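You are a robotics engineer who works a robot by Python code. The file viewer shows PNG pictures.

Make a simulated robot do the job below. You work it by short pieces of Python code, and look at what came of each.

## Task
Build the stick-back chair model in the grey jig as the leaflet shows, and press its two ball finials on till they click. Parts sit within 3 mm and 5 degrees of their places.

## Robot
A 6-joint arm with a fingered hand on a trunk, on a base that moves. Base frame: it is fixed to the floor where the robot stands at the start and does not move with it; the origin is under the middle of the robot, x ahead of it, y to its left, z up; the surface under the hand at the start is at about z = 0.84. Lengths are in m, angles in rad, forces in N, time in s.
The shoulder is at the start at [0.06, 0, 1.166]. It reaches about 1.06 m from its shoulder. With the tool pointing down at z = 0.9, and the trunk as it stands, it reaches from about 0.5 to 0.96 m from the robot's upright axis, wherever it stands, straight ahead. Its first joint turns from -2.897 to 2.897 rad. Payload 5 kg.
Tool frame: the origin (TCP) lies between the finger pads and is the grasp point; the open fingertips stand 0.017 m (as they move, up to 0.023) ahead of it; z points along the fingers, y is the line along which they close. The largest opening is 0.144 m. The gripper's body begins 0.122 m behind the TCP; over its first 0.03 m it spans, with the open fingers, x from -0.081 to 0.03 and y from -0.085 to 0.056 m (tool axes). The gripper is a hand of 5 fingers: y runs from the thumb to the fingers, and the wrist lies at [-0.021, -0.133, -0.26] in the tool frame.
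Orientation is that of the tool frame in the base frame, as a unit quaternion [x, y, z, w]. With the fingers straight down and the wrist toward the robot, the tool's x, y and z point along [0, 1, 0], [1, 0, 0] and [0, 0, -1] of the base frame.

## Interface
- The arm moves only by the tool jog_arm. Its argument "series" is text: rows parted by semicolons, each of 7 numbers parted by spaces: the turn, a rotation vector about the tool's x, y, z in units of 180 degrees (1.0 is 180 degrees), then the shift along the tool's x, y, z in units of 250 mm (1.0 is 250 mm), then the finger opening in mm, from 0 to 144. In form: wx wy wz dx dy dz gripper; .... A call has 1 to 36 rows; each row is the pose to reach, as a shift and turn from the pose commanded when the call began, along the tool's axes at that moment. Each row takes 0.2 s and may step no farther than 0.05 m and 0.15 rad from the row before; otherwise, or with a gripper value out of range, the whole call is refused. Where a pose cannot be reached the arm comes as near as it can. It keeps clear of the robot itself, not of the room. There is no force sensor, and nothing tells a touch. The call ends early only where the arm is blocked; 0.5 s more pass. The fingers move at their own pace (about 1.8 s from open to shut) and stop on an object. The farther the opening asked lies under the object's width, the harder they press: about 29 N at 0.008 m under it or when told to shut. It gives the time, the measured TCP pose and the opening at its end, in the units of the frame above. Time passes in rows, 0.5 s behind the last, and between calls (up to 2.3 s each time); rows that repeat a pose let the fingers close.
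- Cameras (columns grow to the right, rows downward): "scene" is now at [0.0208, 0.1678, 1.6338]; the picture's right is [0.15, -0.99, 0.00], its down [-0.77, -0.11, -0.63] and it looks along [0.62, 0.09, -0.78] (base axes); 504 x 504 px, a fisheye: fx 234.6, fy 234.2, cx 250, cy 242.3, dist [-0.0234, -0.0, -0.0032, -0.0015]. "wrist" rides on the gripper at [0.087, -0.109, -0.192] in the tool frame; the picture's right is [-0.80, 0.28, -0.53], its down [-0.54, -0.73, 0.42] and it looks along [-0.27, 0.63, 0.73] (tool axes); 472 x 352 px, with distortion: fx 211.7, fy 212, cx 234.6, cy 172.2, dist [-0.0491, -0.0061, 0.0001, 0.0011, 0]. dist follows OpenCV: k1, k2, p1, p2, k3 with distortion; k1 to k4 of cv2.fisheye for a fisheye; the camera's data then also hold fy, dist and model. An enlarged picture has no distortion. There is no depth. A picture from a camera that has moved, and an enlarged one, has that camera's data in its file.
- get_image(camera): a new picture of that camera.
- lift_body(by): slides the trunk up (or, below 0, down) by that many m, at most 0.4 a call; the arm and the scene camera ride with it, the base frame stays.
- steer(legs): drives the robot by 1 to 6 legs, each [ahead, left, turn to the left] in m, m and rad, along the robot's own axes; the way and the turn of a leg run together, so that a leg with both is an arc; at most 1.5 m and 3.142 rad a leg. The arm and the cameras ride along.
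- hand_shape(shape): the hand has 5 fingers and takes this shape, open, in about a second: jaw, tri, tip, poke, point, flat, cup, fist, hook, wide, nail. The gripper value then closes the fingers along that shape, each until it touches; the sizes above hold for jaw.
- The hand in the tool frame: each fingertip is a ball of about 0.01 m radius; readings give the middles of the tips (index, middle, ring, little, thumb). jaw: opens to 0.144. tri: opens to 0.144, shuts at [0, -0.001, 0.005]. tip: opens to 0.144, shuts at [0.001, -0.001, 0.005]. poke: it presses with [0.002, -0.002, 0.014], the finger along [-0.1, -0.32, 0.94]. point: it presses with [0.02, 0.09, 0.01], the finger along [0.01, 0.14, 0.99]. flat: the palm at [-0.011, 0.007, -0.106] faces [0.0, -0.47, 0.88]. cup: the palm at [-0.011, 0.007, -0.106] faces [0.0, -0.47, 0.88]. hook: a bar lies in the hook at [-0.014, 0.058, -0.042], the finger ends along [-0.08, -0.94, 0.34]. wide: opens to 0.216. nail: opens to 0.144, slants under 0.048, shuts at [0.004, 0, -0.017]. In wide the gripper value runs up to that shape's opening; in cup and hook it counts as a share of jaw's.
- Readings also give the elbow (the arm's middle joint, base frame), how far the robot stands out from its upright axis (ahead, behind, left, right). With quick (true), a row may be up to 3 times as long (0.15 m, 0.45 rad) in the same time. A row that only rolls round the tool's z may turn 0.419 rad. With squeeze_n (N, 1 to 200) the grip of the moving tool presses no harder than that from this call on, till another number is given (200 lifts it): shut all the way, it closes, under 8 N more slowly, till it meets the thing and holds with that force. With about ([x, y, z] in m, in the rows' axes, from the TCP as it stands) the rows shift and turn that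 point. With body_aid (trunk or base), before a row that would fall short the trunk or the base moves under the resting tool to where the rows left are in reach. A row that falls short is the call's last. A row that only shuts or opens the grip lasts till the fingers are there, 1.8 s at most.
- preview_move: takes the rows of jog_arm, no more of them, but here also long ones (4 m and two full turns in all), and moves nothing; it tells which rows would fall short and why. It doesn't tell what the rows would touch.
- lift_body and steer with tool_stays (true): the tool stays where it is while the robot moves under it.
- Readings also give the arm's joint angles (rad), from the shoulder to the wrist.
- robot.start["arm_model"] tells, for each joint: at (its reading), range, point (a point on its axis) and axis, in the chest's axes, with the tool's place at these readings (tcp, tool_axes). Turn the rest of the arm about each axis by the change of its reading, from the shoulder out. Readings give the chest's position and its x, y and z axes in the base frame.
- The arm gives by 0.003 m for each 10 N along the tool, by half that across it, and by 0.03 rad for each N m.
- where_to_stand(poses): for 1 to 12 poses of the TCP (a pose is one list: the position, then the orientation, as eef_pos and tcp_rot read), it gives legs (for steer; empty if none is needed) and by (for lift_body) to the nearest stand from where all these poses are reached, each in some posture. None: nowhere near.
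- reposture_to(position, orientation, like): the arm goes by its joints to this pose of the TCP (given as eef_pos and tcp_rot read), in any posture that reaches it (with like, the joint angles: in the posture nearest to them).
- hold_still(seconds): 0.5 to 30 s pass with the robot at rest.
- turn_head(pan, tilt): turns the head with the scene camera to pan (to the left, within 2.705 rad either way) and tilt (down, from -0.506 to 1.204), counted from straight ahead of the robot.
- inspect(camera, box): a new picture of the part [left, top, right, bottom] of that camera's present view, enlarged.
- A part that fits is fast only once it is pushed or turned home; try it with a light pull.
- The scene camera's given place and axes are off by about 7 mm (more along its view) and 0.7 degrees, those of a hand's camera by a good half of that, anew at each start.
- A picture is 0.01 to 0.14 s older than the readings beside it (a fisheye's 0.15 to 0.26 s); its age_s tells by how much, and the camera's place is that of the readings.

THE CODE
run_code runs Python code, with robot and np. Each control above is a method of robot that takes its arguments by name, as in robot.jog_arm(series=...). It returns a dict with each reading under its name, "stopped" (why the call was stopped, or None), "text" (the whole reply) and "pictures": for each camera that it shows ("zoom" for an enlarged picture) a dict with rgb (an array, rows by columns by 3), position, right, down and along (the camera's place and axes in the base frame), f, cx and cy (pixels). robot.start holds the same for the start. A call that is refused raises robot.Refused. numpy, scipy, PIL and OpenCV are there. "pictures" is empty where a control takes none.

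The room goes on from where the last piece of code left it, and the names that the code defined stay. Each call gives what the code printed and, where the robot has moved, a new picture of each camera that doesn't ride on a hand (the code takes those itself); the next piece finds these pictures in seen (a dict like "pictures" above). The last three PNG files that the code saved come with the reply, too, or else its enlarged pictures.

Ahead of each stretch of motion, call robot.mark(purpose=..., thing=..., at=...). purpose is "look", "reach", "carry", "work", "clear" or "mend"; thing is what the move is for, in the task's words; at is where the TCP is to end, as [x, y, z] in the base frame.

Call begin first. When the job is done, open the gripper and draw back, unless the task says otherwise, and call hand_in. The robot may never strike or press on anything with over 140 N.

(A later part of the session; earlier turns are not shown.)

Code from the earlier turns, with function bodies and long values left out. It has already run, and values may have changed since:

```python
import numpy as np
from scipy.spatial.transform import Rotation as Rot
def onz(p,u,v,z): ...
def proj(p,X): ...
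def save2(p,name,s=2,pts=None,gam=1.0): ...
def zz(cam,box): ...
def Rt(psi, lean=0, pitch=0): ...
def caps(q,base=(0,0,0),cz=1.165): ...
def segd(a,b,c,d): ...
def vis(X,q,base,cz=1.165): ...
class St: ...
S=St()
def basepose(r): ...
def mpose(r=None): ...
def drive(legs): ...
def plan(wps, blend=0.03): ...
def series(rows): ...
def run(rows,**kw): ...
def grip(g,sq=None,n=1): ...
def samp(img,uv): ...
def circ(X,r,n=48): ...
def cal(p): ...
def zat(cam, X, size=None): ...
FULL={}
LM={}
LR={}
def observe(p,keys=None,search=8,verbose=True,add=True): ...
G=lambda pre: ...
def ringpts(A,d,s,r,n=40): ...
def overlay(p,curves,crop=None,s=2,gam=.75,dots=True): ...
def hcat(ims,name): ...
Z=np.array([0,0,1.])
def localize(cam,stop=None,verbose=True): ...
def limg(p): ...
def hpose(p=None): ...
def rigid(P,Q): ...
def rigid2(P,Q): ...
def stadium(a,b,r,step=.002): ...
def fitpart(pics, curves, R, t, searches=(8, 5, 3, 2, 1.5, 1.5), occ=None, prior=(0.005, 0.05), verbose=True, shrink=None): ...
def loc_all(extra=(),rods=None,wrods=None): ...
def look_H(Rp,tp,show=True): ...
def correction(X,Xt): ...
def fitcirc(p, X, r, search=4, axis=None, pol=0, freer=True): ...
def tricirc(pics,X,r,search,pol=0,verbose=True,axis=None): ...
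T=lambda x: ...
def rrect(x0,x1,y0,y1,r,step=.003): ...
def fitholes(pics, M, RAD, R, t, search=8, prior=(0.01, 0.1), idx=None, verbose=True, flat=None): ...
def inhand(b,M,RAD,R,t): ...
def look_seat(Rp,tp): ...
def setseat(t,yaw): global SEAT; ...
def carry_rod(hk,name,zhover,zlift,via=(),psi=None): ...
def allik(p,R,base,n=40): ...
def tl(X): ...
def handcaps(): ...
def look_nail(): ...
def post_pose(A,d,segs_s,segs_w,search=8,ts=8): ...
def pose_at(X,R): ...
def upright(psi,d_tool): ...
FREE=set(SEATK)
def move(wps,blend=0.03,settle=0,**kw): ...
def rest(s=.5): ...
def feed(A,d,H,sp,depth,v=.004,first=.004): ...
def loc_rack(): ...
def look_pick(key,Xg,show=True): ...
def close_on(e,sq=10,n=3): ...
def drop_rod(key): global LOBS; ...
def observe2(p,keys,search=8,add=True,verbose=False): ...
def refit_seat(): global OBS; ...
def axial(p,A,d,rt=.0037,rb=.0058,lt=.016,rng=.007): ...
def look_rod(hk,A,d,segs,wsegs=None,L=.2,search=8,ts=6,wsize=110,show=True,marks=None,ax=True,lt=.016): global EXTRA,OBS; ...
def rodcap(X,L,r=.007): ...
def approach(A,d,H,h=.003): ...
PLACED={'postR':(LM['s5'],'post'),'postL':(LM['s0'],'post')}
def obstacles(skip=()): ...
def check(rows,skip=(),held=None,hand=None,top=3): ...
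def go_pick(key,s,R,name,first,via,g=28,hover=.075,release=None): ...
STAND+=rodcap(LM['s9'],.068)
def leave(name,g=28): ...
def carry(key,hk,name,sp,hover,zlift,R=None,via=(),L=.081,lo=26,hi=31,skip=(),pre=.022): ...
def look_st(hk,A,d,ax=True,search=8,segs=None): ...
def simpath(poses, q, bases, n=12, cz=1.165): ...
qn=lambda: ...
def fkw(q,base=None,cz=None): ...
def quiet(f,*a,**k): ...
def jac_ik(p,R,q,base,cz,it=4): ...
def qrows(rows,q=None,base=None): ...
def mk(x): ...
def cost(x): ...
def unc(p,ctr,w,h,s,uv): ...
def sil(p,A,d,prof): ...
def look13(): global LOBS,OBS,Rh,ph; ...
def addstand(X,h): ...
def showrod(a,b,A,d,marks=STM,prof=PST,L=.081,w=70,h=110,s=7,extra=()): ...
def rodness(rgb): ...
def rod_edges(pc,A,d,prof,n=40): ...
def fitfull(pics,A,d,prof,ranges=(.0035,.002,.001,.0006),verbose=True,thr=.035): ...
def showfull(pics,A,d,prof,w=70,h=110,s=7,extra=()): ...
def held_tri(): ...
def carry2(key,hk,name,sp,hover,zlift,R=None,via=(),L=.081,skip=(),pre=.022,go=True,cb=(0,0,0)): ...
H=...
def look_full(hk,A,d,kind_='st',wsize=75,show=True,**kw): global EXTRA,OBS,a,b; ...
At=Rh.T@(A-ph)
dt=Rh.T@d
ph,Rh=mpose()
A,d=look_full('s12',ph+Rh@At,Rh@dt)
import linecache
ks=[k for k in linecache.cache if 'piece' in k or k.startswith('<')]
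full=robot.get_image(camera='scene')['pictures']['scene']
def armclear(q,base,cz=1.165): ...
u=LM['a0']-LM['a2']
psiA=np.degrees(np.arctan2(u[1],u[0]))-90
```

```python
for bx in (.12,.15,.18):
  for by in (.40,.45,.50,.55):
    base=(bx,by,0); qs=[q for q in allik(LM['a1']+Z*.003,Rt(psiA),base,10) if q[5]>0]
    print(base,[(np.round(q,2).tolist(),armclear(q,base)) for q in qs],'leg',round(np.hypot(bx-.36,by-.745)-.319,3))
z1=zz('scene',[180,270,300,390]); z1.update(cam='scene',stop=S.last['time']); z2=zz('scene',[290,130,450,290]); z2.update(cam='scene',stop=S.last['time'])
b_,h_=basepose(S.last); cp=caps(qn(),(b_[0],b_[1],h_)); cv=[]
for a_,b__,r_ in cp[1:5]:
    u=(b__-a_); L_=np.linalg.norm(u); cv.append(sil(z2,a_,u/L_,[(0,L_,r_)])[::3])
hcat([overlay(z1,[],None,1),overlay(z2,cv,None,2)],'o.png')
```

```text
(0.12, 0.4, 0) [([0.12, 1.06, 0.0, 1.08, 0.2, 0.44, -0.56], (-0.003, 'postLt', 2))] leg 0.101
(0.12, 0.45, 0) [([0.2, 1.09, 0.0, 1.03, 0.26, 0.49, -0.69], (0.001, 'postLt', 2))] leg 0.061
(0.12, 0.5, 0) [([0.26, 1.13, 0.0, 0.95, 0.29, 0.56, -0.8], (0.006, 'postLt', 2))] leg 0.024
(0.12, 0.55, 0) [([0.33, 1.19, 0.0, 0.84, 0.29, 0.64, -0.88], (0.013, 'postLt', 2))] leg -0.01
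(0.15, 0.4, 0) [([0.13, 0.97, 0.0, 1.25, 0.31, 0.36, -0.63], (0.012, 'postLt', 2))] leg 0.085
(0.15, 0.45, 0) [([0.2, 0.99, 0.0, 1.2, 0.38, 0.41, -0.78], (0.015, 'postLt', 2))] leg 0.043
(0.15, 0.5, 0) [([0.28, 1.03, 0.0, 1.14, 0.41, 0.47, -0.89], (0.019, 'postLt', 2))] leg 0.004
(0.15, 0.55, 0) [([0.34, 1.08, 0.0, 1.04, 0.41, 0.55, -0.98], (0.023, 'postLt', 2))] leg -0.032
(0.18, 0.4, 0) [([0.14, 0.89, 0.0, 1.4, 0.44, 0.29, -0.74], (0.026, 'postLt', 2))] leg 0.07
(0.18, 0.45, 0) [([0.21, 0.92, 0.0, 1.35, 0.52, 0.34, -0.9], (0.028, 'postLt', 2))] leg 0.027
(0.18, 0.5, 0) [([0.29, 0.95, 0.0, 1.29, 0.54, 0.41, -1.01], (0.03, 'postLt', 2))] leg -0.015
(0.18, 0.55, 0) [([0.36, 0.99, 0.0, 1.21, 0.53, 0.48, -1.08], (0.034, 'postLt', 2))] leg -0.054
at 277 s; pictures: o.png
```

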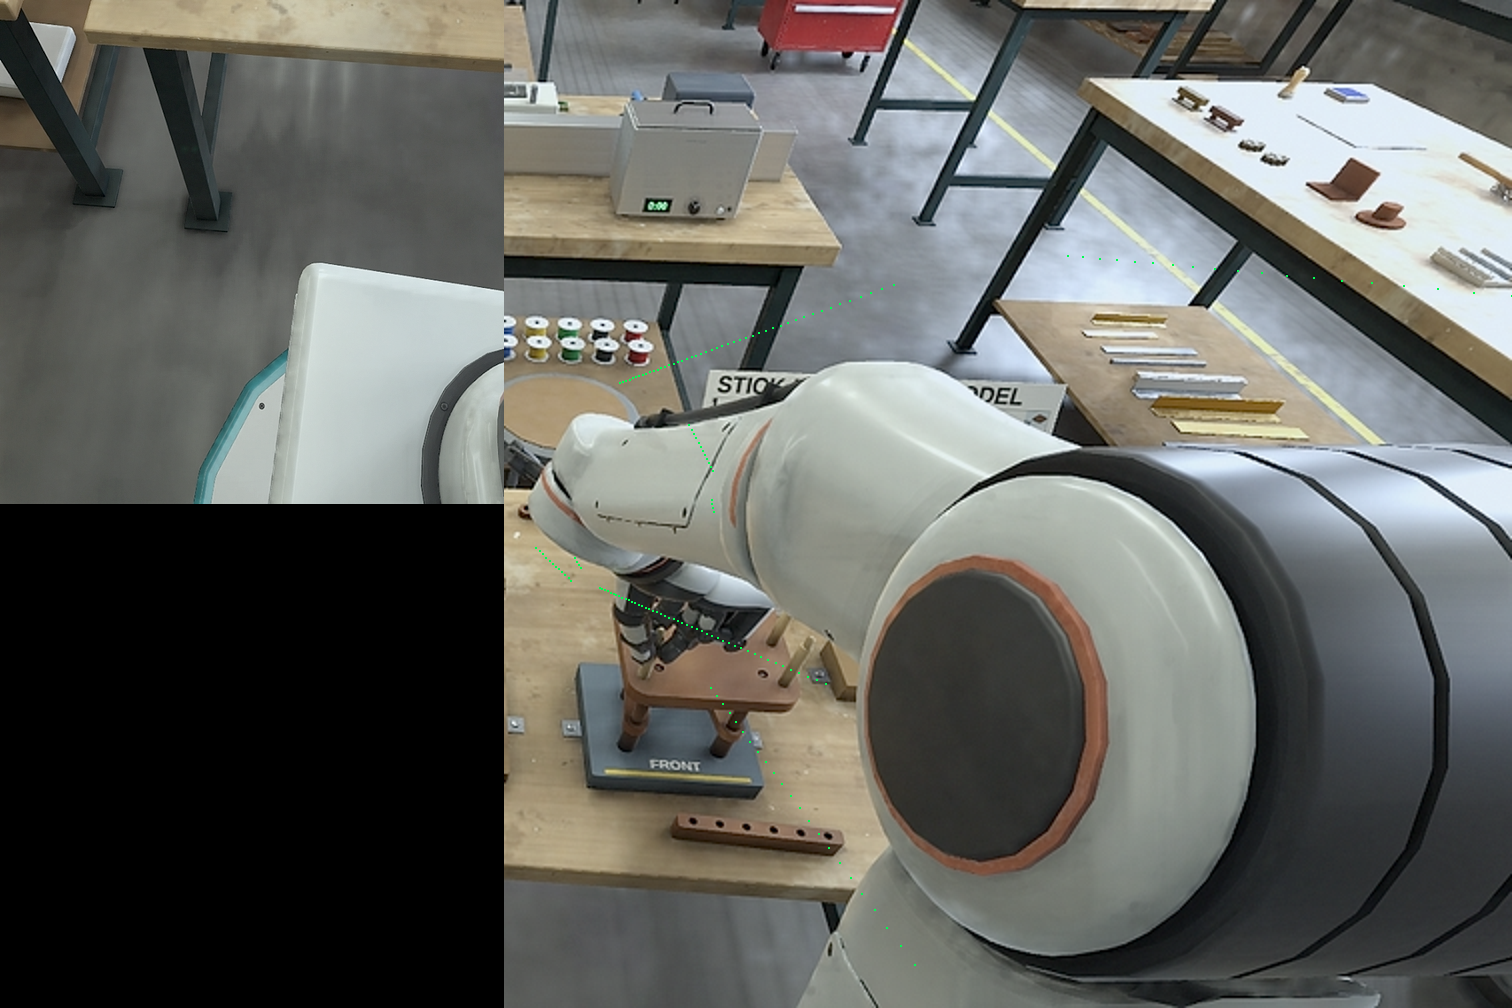

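```python
print('foot plate',[onz(cal(z1),*uv,0) for uv in [(228,231),(184,228),(231,193)]])
def checkarm(rows,base=None,q=None):
    b,h=basepose(S.last); base=base or (b[0],b[1],h); Q,e=qrows(rows,q,base); o=[armclear(q_,base,S.last['chest position'][2])+(i,) for i,q_ in enumerate(Q)]
    print('arm clearance',min(o),'ik err',round(e,4),'max step',np.abs(np.diff(Q,axis=0)).max().round(2),'j4',Q[:,3].min().round(2),Q[:,3].max().round(2),'min|j6|',np.abs(Q[:,5]).min().round(2),'end',Q[-1].round(2)); return min(o)[0]
robot.mark(purpose='clear',thing='last arm stump',at=[.48,.46,1.13]); grip(30,n=1)
rows=plan([dict(p=S.p+Z*.05,v=.025,b=.02),dict(p=[.48,.46,1.13],R=Rt(-35),g=36)]); c=check(rows); checkarm(rows)
PLACED['stLF']=(LM['s12'].copy(),'st')
if c>.005:
    run(rows)
    robot.mark(purpose='reach',thing='first arm rail',at=list(LM['a1']+Z*.004))
    b_,h_=basepose(S.last); print(b_,h_)
    dv=Rot.from_euler('z',-h_).as_matrix()@np.r_[np.array([.16,.425])-b_,0]; r=drive([[float(dv[0]),float(dv[1]),0]]); print(r['text']); rest()
```

```text
foot plate [array([0.4035, 0.6989, 0.    ]), array([0.3957, 0.789 , 0.    ]), array([0.4797, 0.7083, 0.    ])]
t 278.2 pos [0.5432 0.2991 1.0488] err mm [-1.3  1.8  0. ] rot err [ 0.0018  0.0022 -0.0067] w 0.0299 stop None
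  tips [0.0121, 0.0254, 0.0061] [0.0005, -0.0262, 0.0036] q [-0.161, 0.129, 0.0, 2.075, -1.182, 0.925, 1.494] chest [-0.0597, 0.33, 1.165]
clearance mm (row,part): [('stLM', 18, 0, 3), ('stLMt', 20, 0, 3), ('seat', 36, 0, 0)] rows 8
arm clearance (0.147, 'postLt', 4, 0) ik err 0.0 max step 0.08 j4 2.03 2.08 min|j6| 0.92 end [-0.48 -0.07  0.    2.06 -1.02  1.12  1.16]
t 280.4 pos [0.4779 0.4625 1.1315] err mm [-2.1  2.5  1.5] rot err [ 0.0045  0.0001 -0.0058] w 0.0348 stop None
  tips [0.0122, 0.0284, 0.0058] [-0.0003, -0.0295, 0.0044] q [-0.483, -0.072, 0.0, 2.056, -1.018, 1.129, 1.161] chest [-0.06, 0.3303, 1.165]
[-0.06    0.3303] 0.005799934963979348
t 282.4 pos [0.7013 0.5579 1.1315] err mm [0.7 0.4 1.5] rot err [-0.0018 -0.0009  0.0001] w 0.0348 stop None
  tips [0.0122, 0.0284, 0.0058] [-0.0003, -0.0295, 0.0044] q [-0.483, -0.072, 0.0, 2.056, -1.019, 1.127, 1.155] chest [0.161, 0.4261, 1.1666]
time: 282.4
eef_pos: [0.7013, 0.5579, 1.1315]
tcp_rot: [0.886, 0.463, 0.0, 0.001]
grip_width: 0.0348
shape: tri
fingertips: [[0.0122, 0.0284, 0.0058], [-0.0114, 0.0285, 0.0052], [-0.0354, -0.0098, -0.0785], [-0.053, -0.0114, -0.0877], [-0.0003, -0.0295, 0.0044]]
joint angles: [-0.483, -0.072, 0.0, 2.056, -1.019, 1.127, 1.155]
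elbow: [0.2312, 0.4307, 1.5208]
trunk travel left (down, up): [-0.575, 0.015]
robot x, y, heading: [0.1646, 0.4214, 0.008]
stands out: [0.609, 0.319, 0.319, 0.319]
chest position: [0.161, 0.4261, 1.1666]
chest axes: [[1.0, 0.0089, -0.0007], [-0.0089, 1.0, -0.0008], [0.0007, 0.0009, 1.0]]
head pan, tilt: [0.147, 0.894]
t 282.9 pos [0.7011 0.5579 1.1317] err mm [0.5 0.4 1.7] rot err [ 0.0009 -0.0018  0.0001] w 0.0348 stop None
  tips [0.0122, 0.0284, 0.0058] [-0.0003, -0.0295, 0.0044] q [-0.483, -0.073, 0.0, 2.056, -1.019, 1.127, 1.157] chest [0.1608, 0.4261, 1.1666]
at 283 s; pictures: scene
```

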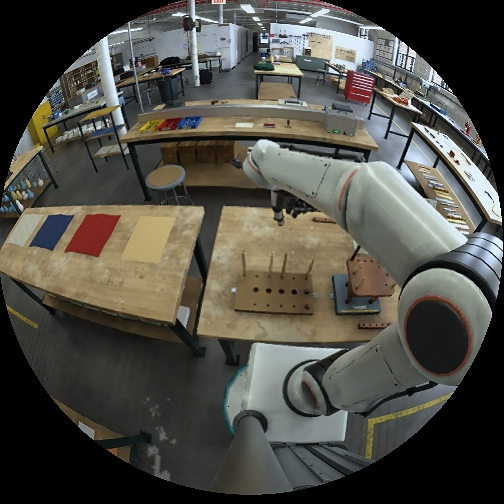

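```python
st=S.last['time']; EXTRA=list(STAND)
a=zat('scene',G('a')); a2=zat('scene',G('r')); a3=zat('scene',[LM['s8']+Z*.05]); b=zat('wrist',G('a'),90); b2=zat('wrist',G('r'),200)
observe(a2,[k for k in LM if k[0]=='r'],search=14); observe(a3,sorted(FREE)+['c0','c1'],search=14); observe(a,['a0','a1','a2'],search=14); localize('scene')
observe(b2,[k for k in LM if k[0]=='r'],search=12); observe(b,['a0','a1','a2'],search=20); localize('wrist')
ph,Rh=hpose(); print('hand-cmd',(ph-S.p)*1000)
cv=[circ(LM[k],LR[k],20) for k in('a0','a1','a2')]
hcat([overlay(a,cv,(G('a'),200,120),4),overlay(b,cv,None,2)],'o.png')
cv=[ringpts(LM[k],Z,s,r_,16) for k in('s8','s9','s12','s13') for s,r_ in [(.0545,.0058),(.0675,.0018)]]+[ringpts(LM[k],Z,s,r_,16) for k in('s0','s5') for s,r_ in [(.149,.0058),(.1836,.0018)]]
hcat([overlay(a3,cv,None,2)],'p.png')
```

```text
scene 282.9 r0(-1.7,-1.5;21.2) r1(-1.9,-1.5;21.2) r2(-2.1,-1.6;21.2) r3(-2.2,-1.7;21.2)
scene 282.9 s1(-2.1,-1.7;8.3) s2(-2.1,-1.8;8.3) s3(-2.0,-1.6;8.3)
scene 282.9 a0(-1.7,-1.1;13.4) a1(-1.8,-1.1;8.9)
 loc scene 9 0 [ 0.0009  0.0013 -0.0001  0.0003  0.0006  0.0004] rms 0.13 max 0.31
wrist 282.9 r0(-0.7,-1.0;20.7) r1(-1.0,-1.1;20.8) r2(-1.4,-1.2;20.9) r3(-1.9,-1.3;21.0)
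wrist 282.9 a0(-0.5,-2.2;13.3) a1(-0.5,-1.8;8.7) a2(-0.4,-1.6;8.6)
 loc wrist 7 0 [ 0.0005  0.0015  0.0004  0.0007 -0.0002 -0.0016] rms 0.13 max 0.35
hand-cmd [-0.2856 -0.714   0.1876]
at 283 s; pictures: o.png, p.png
```

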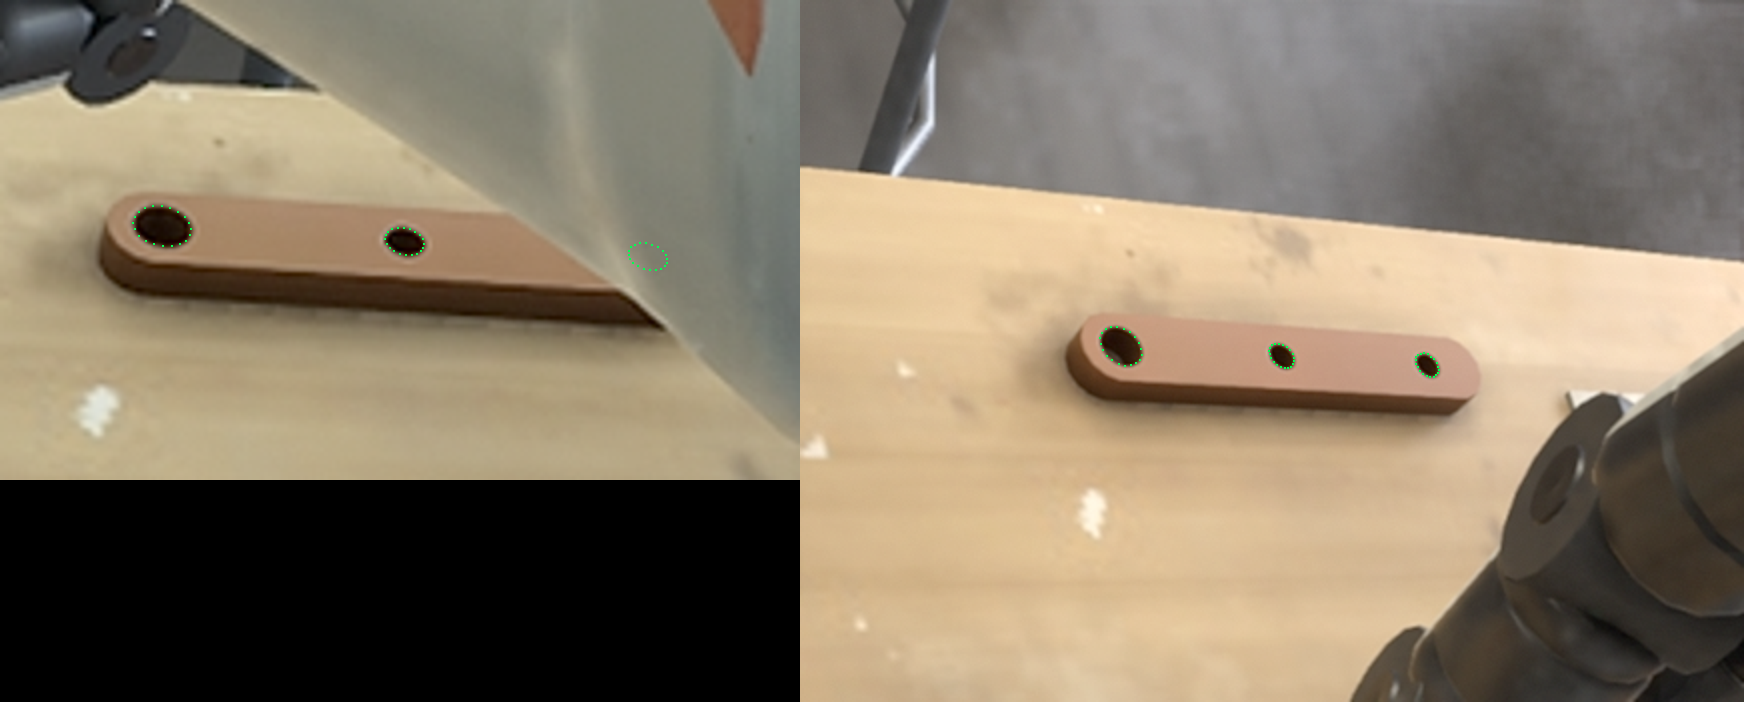

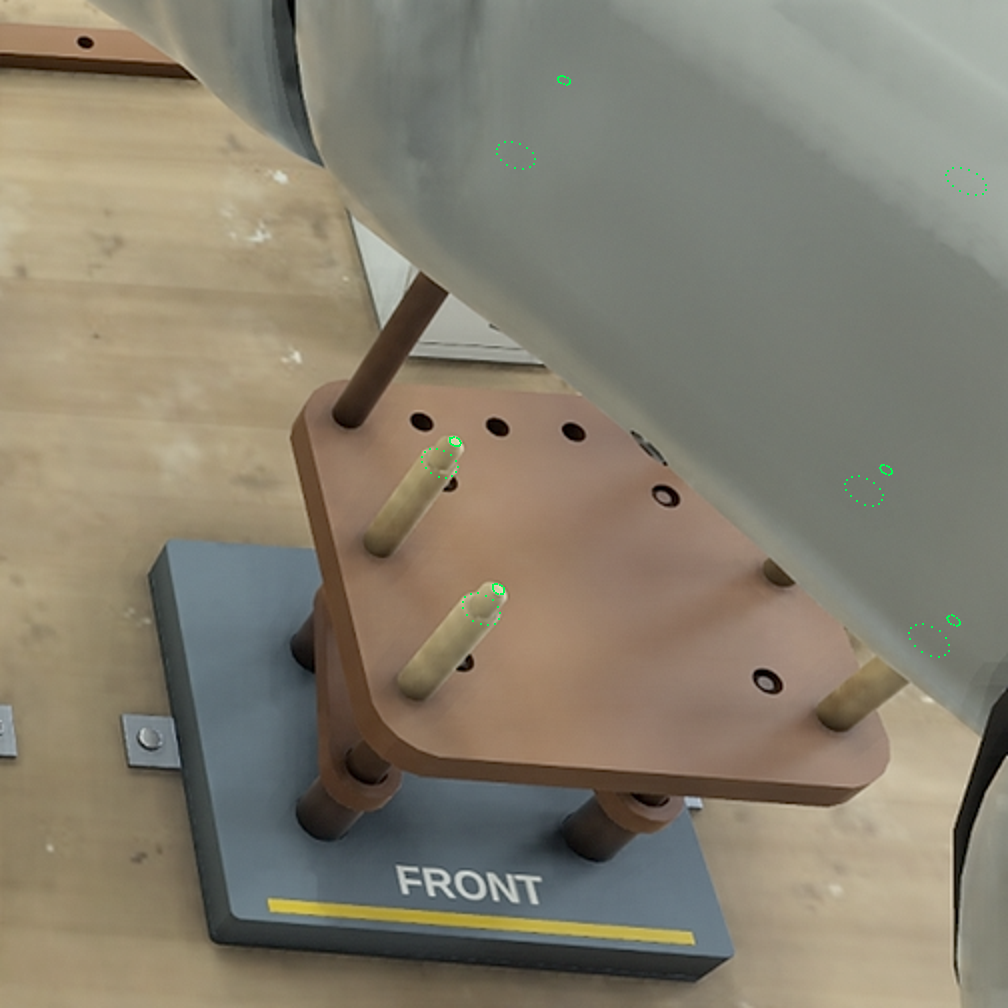

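```python
def edgeoff(p,X,D,rng_=.006):
    # offset along D (3D) of the strongest edge from points X
    pc=cal(p); img=limg(p); o=np.arange(-rng_,rng_,.0001); uv=proj(pc,(X[:,None]+o[None,:,None]*D).reshape(-1,3)).reshape(len(X),len(o),2)
    pr=samp(img,uv).mean(0); g=np.linalg.norm(np.gradient(pr,axis=0),axis=1); pk=[i for i in range(1,len(o)-1) if g[i]>g[i-1] and g[i]>=g[i+1] and g[i]>.25*g.max()]
    return [(round(o[i]*1000,1),round(float(g[i]),1)) for i in pk]
u=(LM['a0']-LM['a2']);u/=np.linalg.norm(u); v=np.cross(u,Z); X=LM['a1']+np.outer(np.linspace(.01,.045,20),u)
for p in (a,b):
    print(p['cam'],'far',edgeoff(p,X+v*.012,v),'near',edgeoff(p,X-v*.012,-v,.004))
    print('  bottom',edgeoff(p,X-v*.0122-Z*.011,-Z))
    print('  end',edgeoff(p,LM['a0'][None]+u*.012+np.outer([-.0005,0,.0005],v),u))
print('end2',edgeoff(b,LM['a2'][None]-u*.012+np.outer([-.0005,0,.0005],v),-u))
for k in ('a0','a1'): tricirc([a,b],LM[k],LR[k],2,pol=1)
```

```text
scene far [(np.float64(-0.6), 1.5)] near [(np.float64(-0.1), 3.6)]
  bottom [(np.float64(0.1), 2.2), (np.float64(4.1), 0.9), (np.float64(5.2), 0.9)]
  end [(np.float64(-4.6), 5.7), (np.float64(-3.7), 2.4), (np.float64(0.4), 1.7), (np.float64(1.3), 2.0)]
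wrist far [(np.float64(-0.6), 1.9)] near [(np.float64(-0.3), 5.5)]
  bottom [(np.float64(-4.8), 0.6), (np.float64(-4.3), 0.6), (np.float64(-0.6), 1.8), (np.float64(2.2), 0.8), (np.float64(4.8), 1.0), (np.float64(5.3), 1.0)]
  end [(np.float64(-5.5), 8.6), (np.float64(-4.9), 7.5), (np.float64(-4.2), 4.0), (np.float64(0.2), 3.4), (np.float64(0.9), 4.4), (np.float64(1.6), 2.9), (np.float64(4.8), 2.9), (np.float64(5.3), 3.1)]
end2 [(np.float64(-5.4), 0.4)]
    [0.9964 0.3994 0.8526] gap 0.0 [([-0.01, 0.01], np.float64(13.22), 1.0), ([-0.08, -0.03], np.float64(13.04), 1.0)]
    [1.0002 0.3437 0.8525] gap 0.05 [([-0.02, 0.02], np.float64(8.71), 1.0), ([-0.15, 0.06], np.float64(8.4), 1.0)]
at 283 s; pictures: none, as the robot has not moved
```

```python
for k in('a0','a1','a2'): LM[k][2]=.8526
S.p=ph.copy(); RA=Rt(psiA); GA=np.array([0,-.001,0]); tg=LM['a1']-RA@GA; tg[2]=.857
wp=[dict(p=[.89,.50,1.04],R=Rt(-12),g=40,b=.07),dict(p=tg+[-.003,.005,.06],R=RA,b=.03),dict(p=tg+Z*.022,v=.02)]
rows=plan(wp); c=check(rows); ca=checkarm(rows+[(tg,RA,40)]); txt=robot.preview_move(series=series(rows))['text']; print(txt[:120])
if c>.02 and ca>.012 and txt.startswith('every'):
    run(rows); rest()
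    b=zat('wrist',[LM['a1']+u*.02],170); b2=zat('wrist',[LM['a0']],70); observe(b,['a0','a1','a2'],search=14); observe(b2,['a0'],search=24); localize('wrist'); ph,Rh=hpose(); print('hand-cmd',(ph-S.p)*1000,Rot.from_matrix(Rh@S.R.T).as_rotvec())
    cv=[circ(LM[k],LR[k],20) for k in('a0','a1','a2')]+[stadium(LM['a0'],LM['a2'],.0116)]
    hcat([overlay(b,cv,None,2)],'o.png'); save2(FULL['wrist'],'b.png',2)
```

```text
clearance mm (row,part): [('sp2t', 98, 0, 0), ('sp1t', 98, 1, 0), ('sp1', 110, 1, 0)] rows 14
arm clearance (0.02, 'postLt', 2, 15) ik err 0.0 max step 0.29 j4 1.28 2.06 min|j6| 0.36 end [ 0.18  0.96  0.    1.28  0.39  0.36 -0.75]
every row is in reach
fingertips at the last pose, as now bent (base frame): [[1.029, 0.359, 0.874], [1.03, 0.335, 0.875
t 286.1 pos [1.003  0.3454 0.8811] err mm [1.9 1.6 2.1] rot err [ 0.0085  0.0003 -0.0027] w 0.0391 stop None
  tips [0.0124, 0.0298, 0.0063] [-0.0005, -0.0307, 0.005] q [0.18, 0.911, 0.0, 1.292, 0.356, 0.391, -0.714] chest [0.1636, 0.4238, 1.1655]
t 286.6 pos [1.0031 0.3457 0.8816] err mm [2.  1.9 2.6] rot err [ 0.0043 -0.0013  0.0001] w 0.0391 stop None
  tips [0.0124, 0.0298, 0.0063] [-0.0005, -0.0307, 0.005] q [0.178, 0.909, 0.0, 1.295, 0.358, 0.386, -0.716] chest [0.1635, 0.4239, 1.1655]
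wrist 286.6 a0(3.2,-3.1;13.4) a1(2.5,-3.2;8.8)
wrist 286.6 a0(8.4,-7.4;13.7)
 loc wrist 3 0 [-0.001   0.0009 -0.0012 -0.0008 -0.0006 -0.0003] rms 0.13 max 0.2
hand-cmd [ 1.146   1.1357 -0.0964] [ 0.0072 -0.005  -0.003 ]
at 287 s; pictures: scene, o.png, b.png
```

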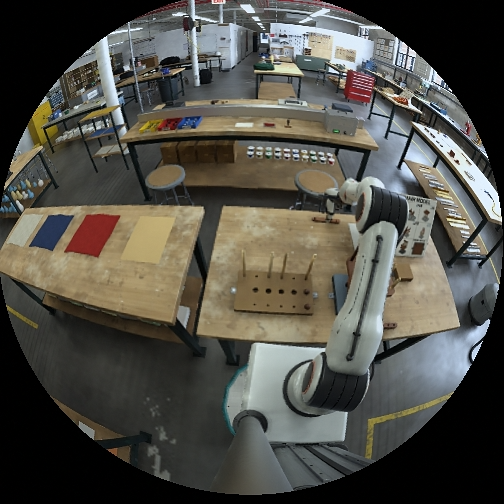

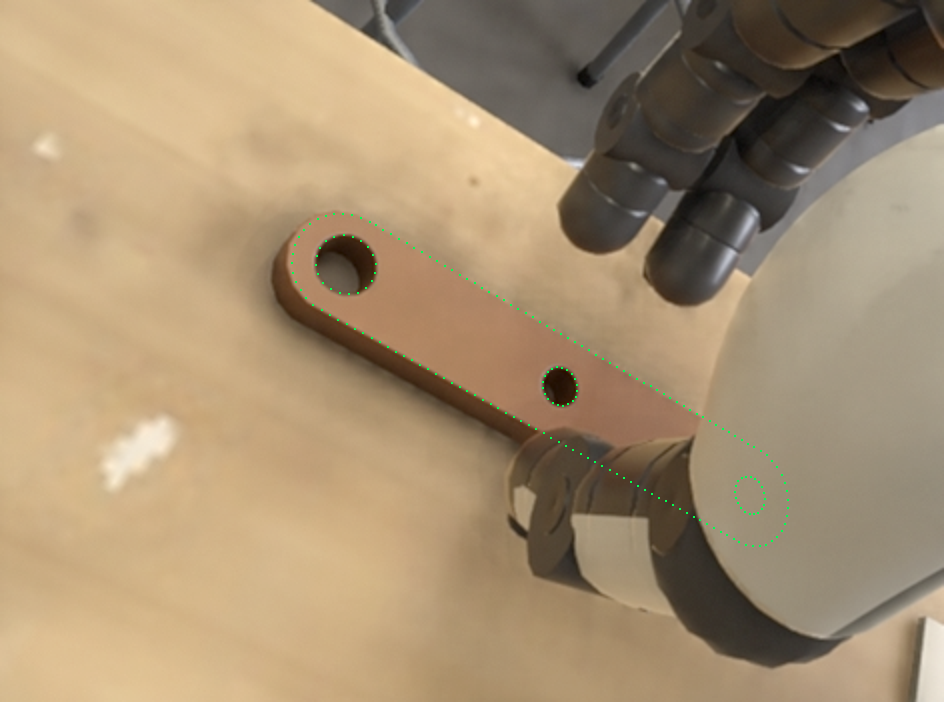

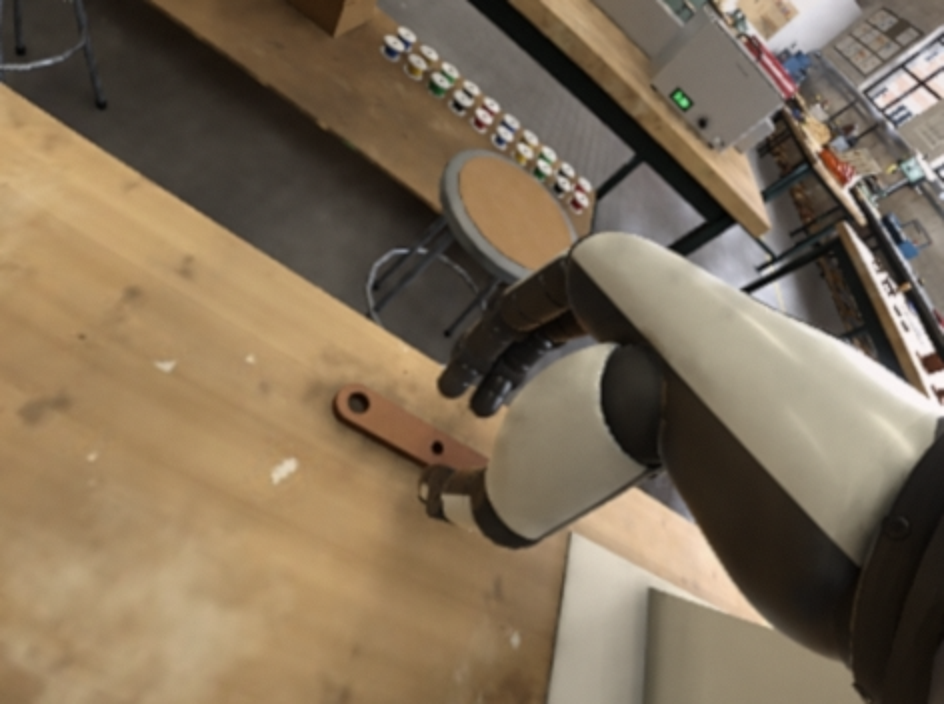

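```python
e=(tg-ph)*[1,1,0]; p1=S.p+e; p1[2]=S.p[2]+(.8558-ph[2])
move([dict(p=p1+Z*.006,v=.01,b=0),dict(p=p1,v=.003)]); print(S.last['fingertips'])
r=grip(0,sq=10,n=3); t=np.array(r['fingertips']); print(t[[0,1,4]],((t[0,1]+t[1,1])/2-t[4,1])*1000)
a=zat('scene',[LM['a1']+Z*.01]); b=zat('wrist',[LM['a1']+u*.02],150)
hcat([overlay(a,cv,([LM['a1']],160,120),5),overlay(b,cv,None,2)],'o.png')
```

```text
t 287.8 pos [0.9993 0.3453 0.8575] err mm [-0.6  2.7  1.6] rot err [0.0028 0.0001 0.0015] w 0.0391 stop None
  tips [0.0119, 0.0293, 0.0061] [-0.0011, -0.0304, 0.0045] q [0.18, 0.941, 0.0, 1.297, 0.41, 0.354, -0.757] chest [0.1634, 0.4239, 1.1656]
[[0.0119, 0.0293, 0.0061], [-0.0117, 0.0302, 0.0047], [-0.0354, -0.0098, -0.0785], [-0.053, -0.0114, -0.0877], [-0.0011, -0.0304, 0.0045]]
t 288.9 pos [0.9995 0.3451 0.8579] err mm [-0.4  2.5  2. ] rot err [ 0.0029 -0.0027  0.0015] w 0.0205 stop None
  tips [0.0127, 0.0167, 0.0053] [0.0006, -0.025, 0.0047] q [0.182, 0.941, 0.0, 1.297, 0.412, 0.353, -0.759] chest [0.1635, 0.4239, 1.1655]
[[ 0.0127  0.0167  0.0053]
 [-0.0119  0.0182  0.006 ]
 [ 0.0006 -0.025   0.0047]] 42.45
at 289 s; pictures: scene, o.png
```

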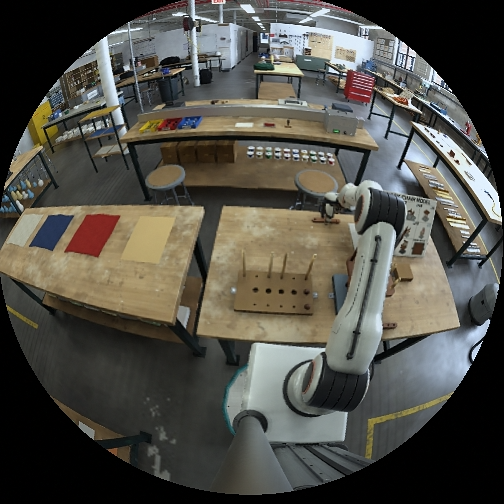

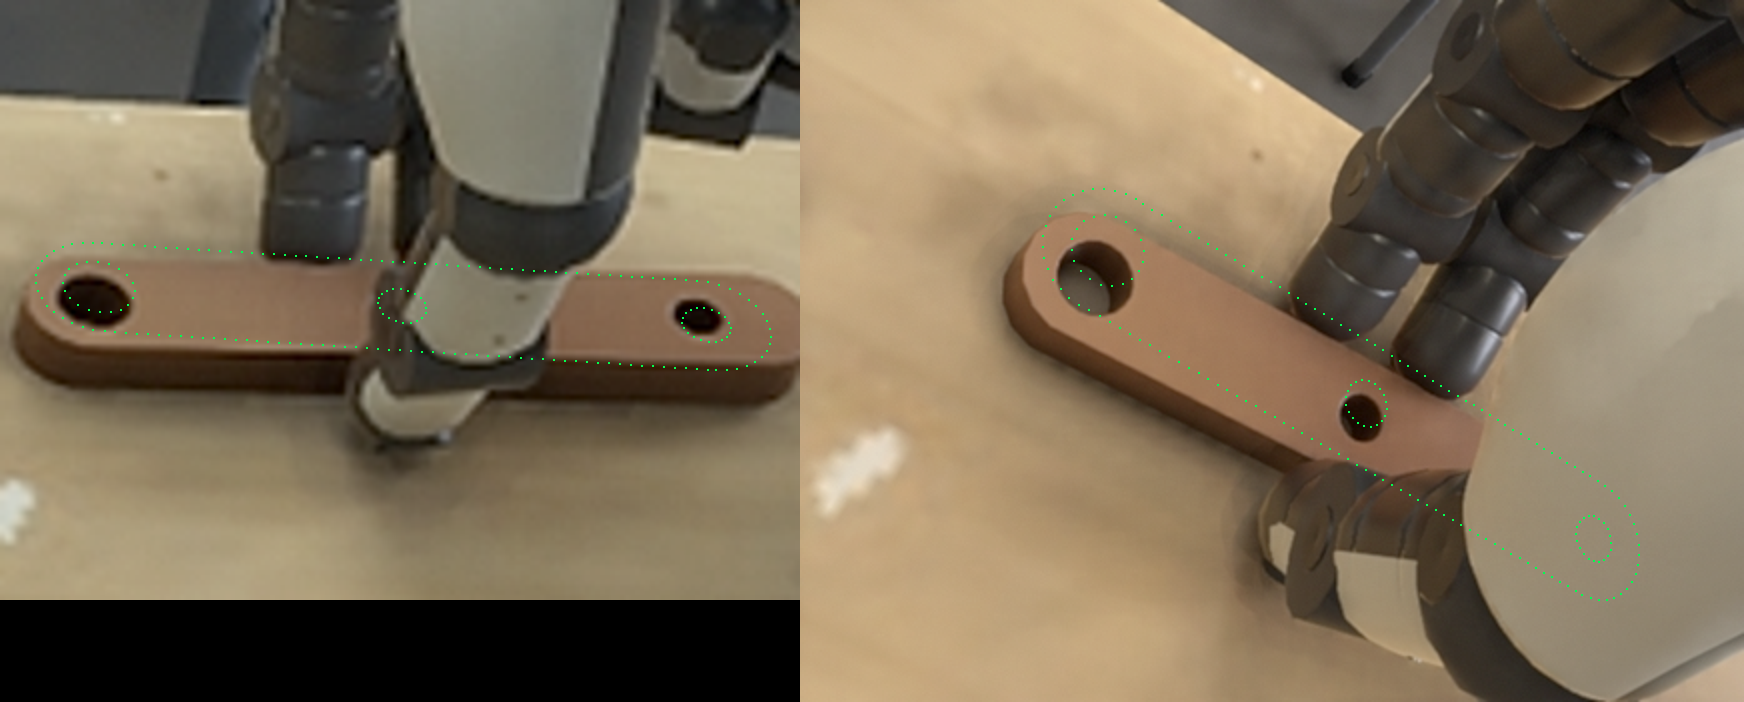

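```python
AM=np.array([[.0558,0,0],[0,0,0],[-.0558,0,0]]); AR=[.00662,.00435,.00435]
sd=stadium(AM[0],AM[2],.0116)
ACUR=[circ(AM[i],AR[i],32) for i in range(3)]
ASIDE=sd[sd[:,0]>-.05]
def fitrail(pics,R,t,flat=False,searches=(8,5,3,2,1.5,1.5),prior=(.005,.08)):
    return fitpart(pics,ACUR+[sd],R,t,searches=searches,prior=prior)
P0,_=tricirc([a,b],LM['a0']+[-.003,0,0],AR[0],5,pol=1); 
wr=lambda p,X,r_,s_: onz(cal(p),*fitcirc(p,X,r_,s_,None,1)['uv'],.8526)
P0=wr(b,LM['a0']+[-.004,0,0],AR[0],10);P1=wr(b,LM['a1']+[-.002,0,0],AR[1],10); Q0=wr(a,LM['a0']+[-.003,0,0],AR[0],4);Q2=wr(a,LM['a2']+[.002,0,0],AR[2],4); print(P0,P1,Q0,Q2,np.linalg.norm(P0-P1),np.linalg.norm(Q0-Q2))
ph,Rh=hpose(); ux=(P0-P1)/np.linalg.norm(P0-P1); Rr=np.c_[ux,np.cross(Z,ux),Z]; Rrt=Rh.T@Rr; trt=Rh.T@(P1-ph); print(Rrt.round(3),trt)
for k in('a0','a1','a2'): LM['old_'+k]=None; LM.pop('old_'+k); LM.pop(k)
robot.mark(purpose='carry',thing='first arm rail',at=list(LM['s8']+Z*.07))
move([dict(p=S.p+Z*.012,v=.006,b=0),dict(p=S.p+Z*.03,v=.012)]); rest(); t=np.array(S.last['fingertips']); print(t[[0,1,4]])
ph,Rh=mpose(); a=zat('scene',[ph]); b=zat('wrist',[ph+Rh@[.02,0,.003]],150); ph,Rh=hpose()
def railcv(R,t): return [c[::2]@R.T+t for c in ACUR]+[sd@R.T+t]
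cv=railcv(Rh@Rrt,ph+Rh@trt); hcat([overlay(a,cv,([ph],180,120),4),overlay(b,cv,None,2)],'o.png')
```

```text
[0.9893 0.4001 0.8554] gap 2.02 [([-1.1, 0.53], np.float64(13.26), 1.0), ([-2.49, 7.09], np.float64(13.6), 1.0)]
[0.9906 0.3988 0.8526] [0.9969 0.3437 0.8526] [0.9925 0.4004 0.8526] [1.0058 0.2896 0.8526] 0.05551558240155911 0.11161311947131018
[[ 0.999 -0.05   0.005]
 [-0.05  -0.999  0.006]
 [ 0.004 -0.006 -1.   ]] [ 0.0005 -0.0043  0.0035]
t 290.2 pos [1.0026 0.3444 0.8871] err mm [2.7 1.8 1.2] rot err [ 0.0029 -0.0027  0.0015] w 0.0171 stop None
  tips [0.0139, 0.0168, 0.0058] [-0.0003, -0.0215, 0.0046] q [0.182, 0.892, 0.0, 1.304, 0.346, 0.396, -0.71] chest [0.1635, 0.4239, 1.1655]
t 290.7 pos [1.0025 0.3444 0.887 ] err mm [2.6 1.8 1.1] rot err [0.0028 0.0001 0.0001] w 0.017 stop None
  tips [0.0139, 0.0168, 0.0058] [-0.0003, -0.0215, 0.0046] q [0.182, 0.894, 0.0, 1.302, 0.344, 0.398, -0.71] chest [0.1635, 0.4239, 1.1655]
[[ 0.0139  0.0168  0.0058]
 [-0.0118  0.0181  0.0053]
 [-0.0003 -0.0215  0.0046]]
at 291 s; pictures: scene, o.png
```

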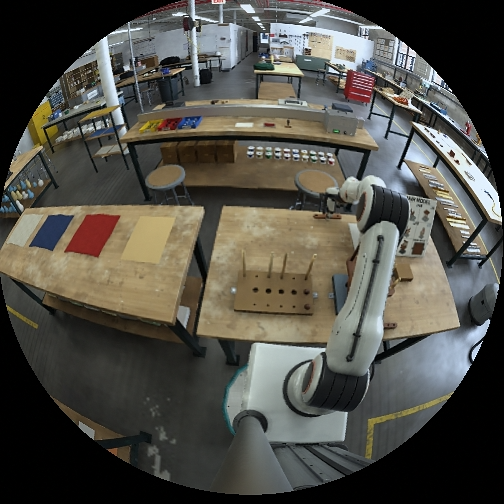

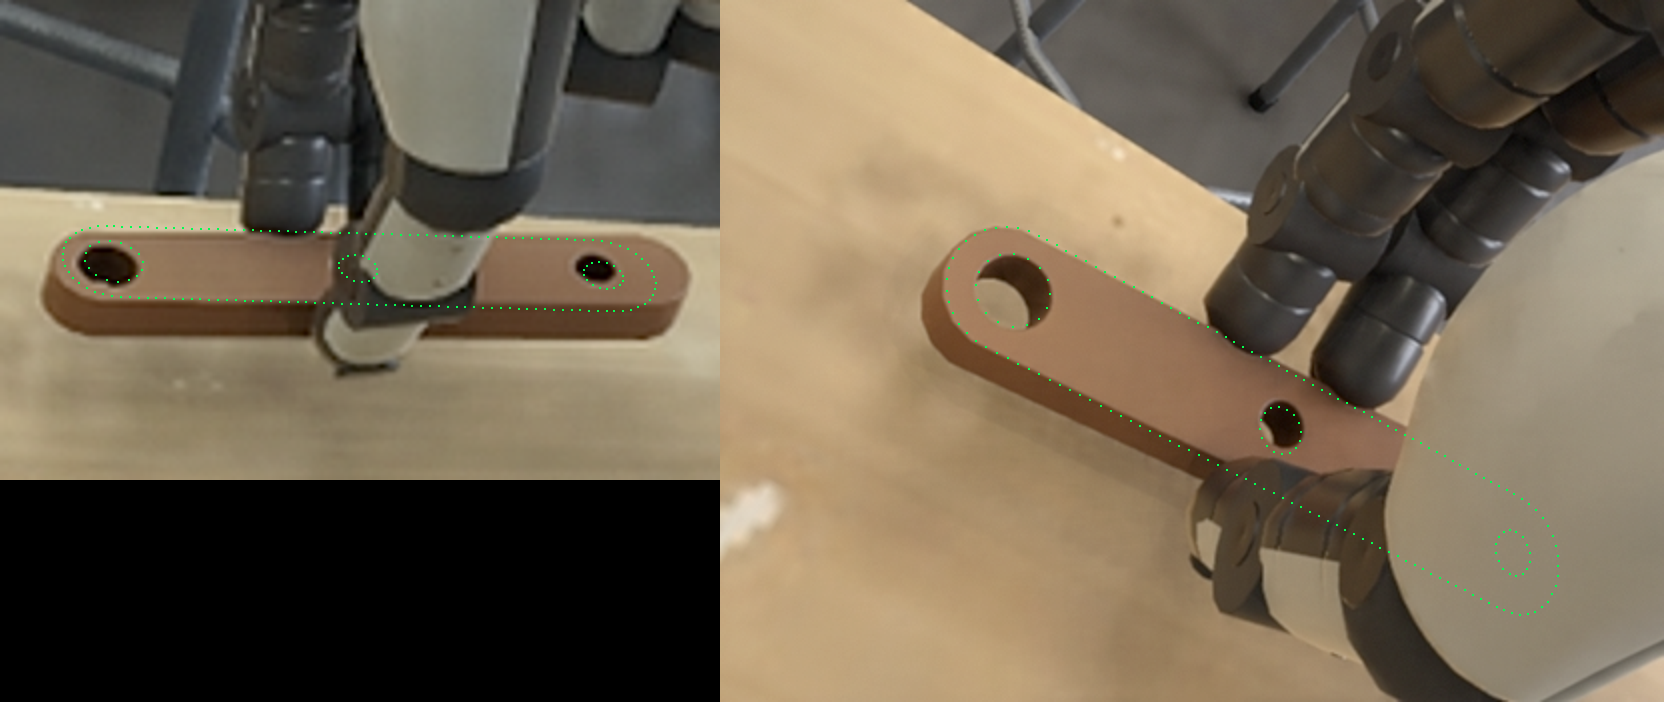

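```python
sd=stadium(AM[0],[-.0638,0,0],.0116)
Rr,tr=fitrail([b],Rh@Rrt,ph+Rh@trt,prior=(.002,.03)); Rrt=Rh.T@Rr; trt=Rh.T@(tr-ph); print(Rrt.round(3),trt)
def side(k0,k2): 
    ux=LM[k0]-LM[k2]; ux/=np.linalg.norm(ux); return np.c_[ux,np.cross(Z,ux),Z]
RL=side('s0','s12'); Rg=RL@Rrt.T
def tcp_for(Rr_,tr_): 
    Rg=Rr_@Rrt.T; return tr_-Rg@trt,Rg
tg,Rg=tcp_for(RL,LM['s8']+Z*(.1836+.011+.010)); print(tg,Rot.from_matrix(Rt(-85.6).T@Rg).as_rotvec())
heldr=(trt+Rrt@[.056,0,-.0055],trt+Rrt@[-.064,0,-.0055],.012)
wp=[dict(p=S.p+[-.01,.01,.10],b=.06),dict(p=[.82,.40,1.22],R=Rt(-35),b=.08),dict(p=tg+[.0,0.01,.035],R=Rg,b=.02),dict(p=tg,v=.014)]
rows=plan(wp); c=check(rows[:-3],held=heldr); ca=checkarm(rows); txt=robot.preview_move(series=series(rows))['text']; print(txt[:120])
if c>.005 and ca>.012 and txt.startswith('every'):
    run(rows); rest(); ph,Rh=mpose()
    a=zat('scene',[ph]); b=zat('wrist',[ph+Rh@[.03,0,.02]],150); ph,Rh=hpose(); cv=railcv(Rh@Rrt,ph+Rh@trt)
    hcat([overlay(a,cv,None,2),overlay(b,cv,None,2)],'o.png'); save2(FULL['wrist'],'b.png',2)
```

```text
part inliers [('w', 130, 0.67)]
[[ 0.997 -0.07   0.024]
 [-0.071 -0.997  0.03 ]
 [ 0.021 -0.032 -0.999]] [ 0.0004 -0.0026  0.0041]
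[0.6009 0.2981 1.2112] [-0.0313  0.0224  0.0709]
clearance mm (row,part): [('postLt', 29, 12, 20), ('postL', 60, 12, 20), ('postRt', 126, 16, 3)] rows 17
arm clearance (0.034, 'postLt', 2, 0) ik err 0.0 max step 0.27 j4 1.3 2.06 min|j6| 0.4 end [-0.03 -0.28  0.    2.06 -1.2   1.69  1.24]
every row is in reach
fingertips at the last pose, as now bent (base frame): [[0.614, 0.282, 1.206], [0.589, 0.28, 1.207
t 295.6 pos [0.6013 0.3004 1.2108] err mm [ 0.4  2.3 -0.4] rot err [ 0.0044 -0.0004 -0.0019] w 0.017 stop None
  tips [0.0139, 0.0168, 0.0058] [0.0003, -0.0228, 0.0038] q [-0.033, -0.272, 0.0, 2.058, -1.196, 1.689, 1.236] chest [0.1617, 0.4233, 1.1649]
t 296.1 pos [0.6012 0.3004 1.2107] err mm [ 0.3  2.3 -0.5] rot err [ 0.0044 -0.0004 -0.0019] w 0.017 stop None
  tips [0.0139, 0.0168, 0.0058] [0.0003, -0.0228, 0.0038] q [-0.033, -0.272, 0.0, 2.058, -1.196, 1.689, 1.236] chest [0.1617, 0.4233, 1.1649]
at 296 s; pictures: scene, o.png, b.png
```

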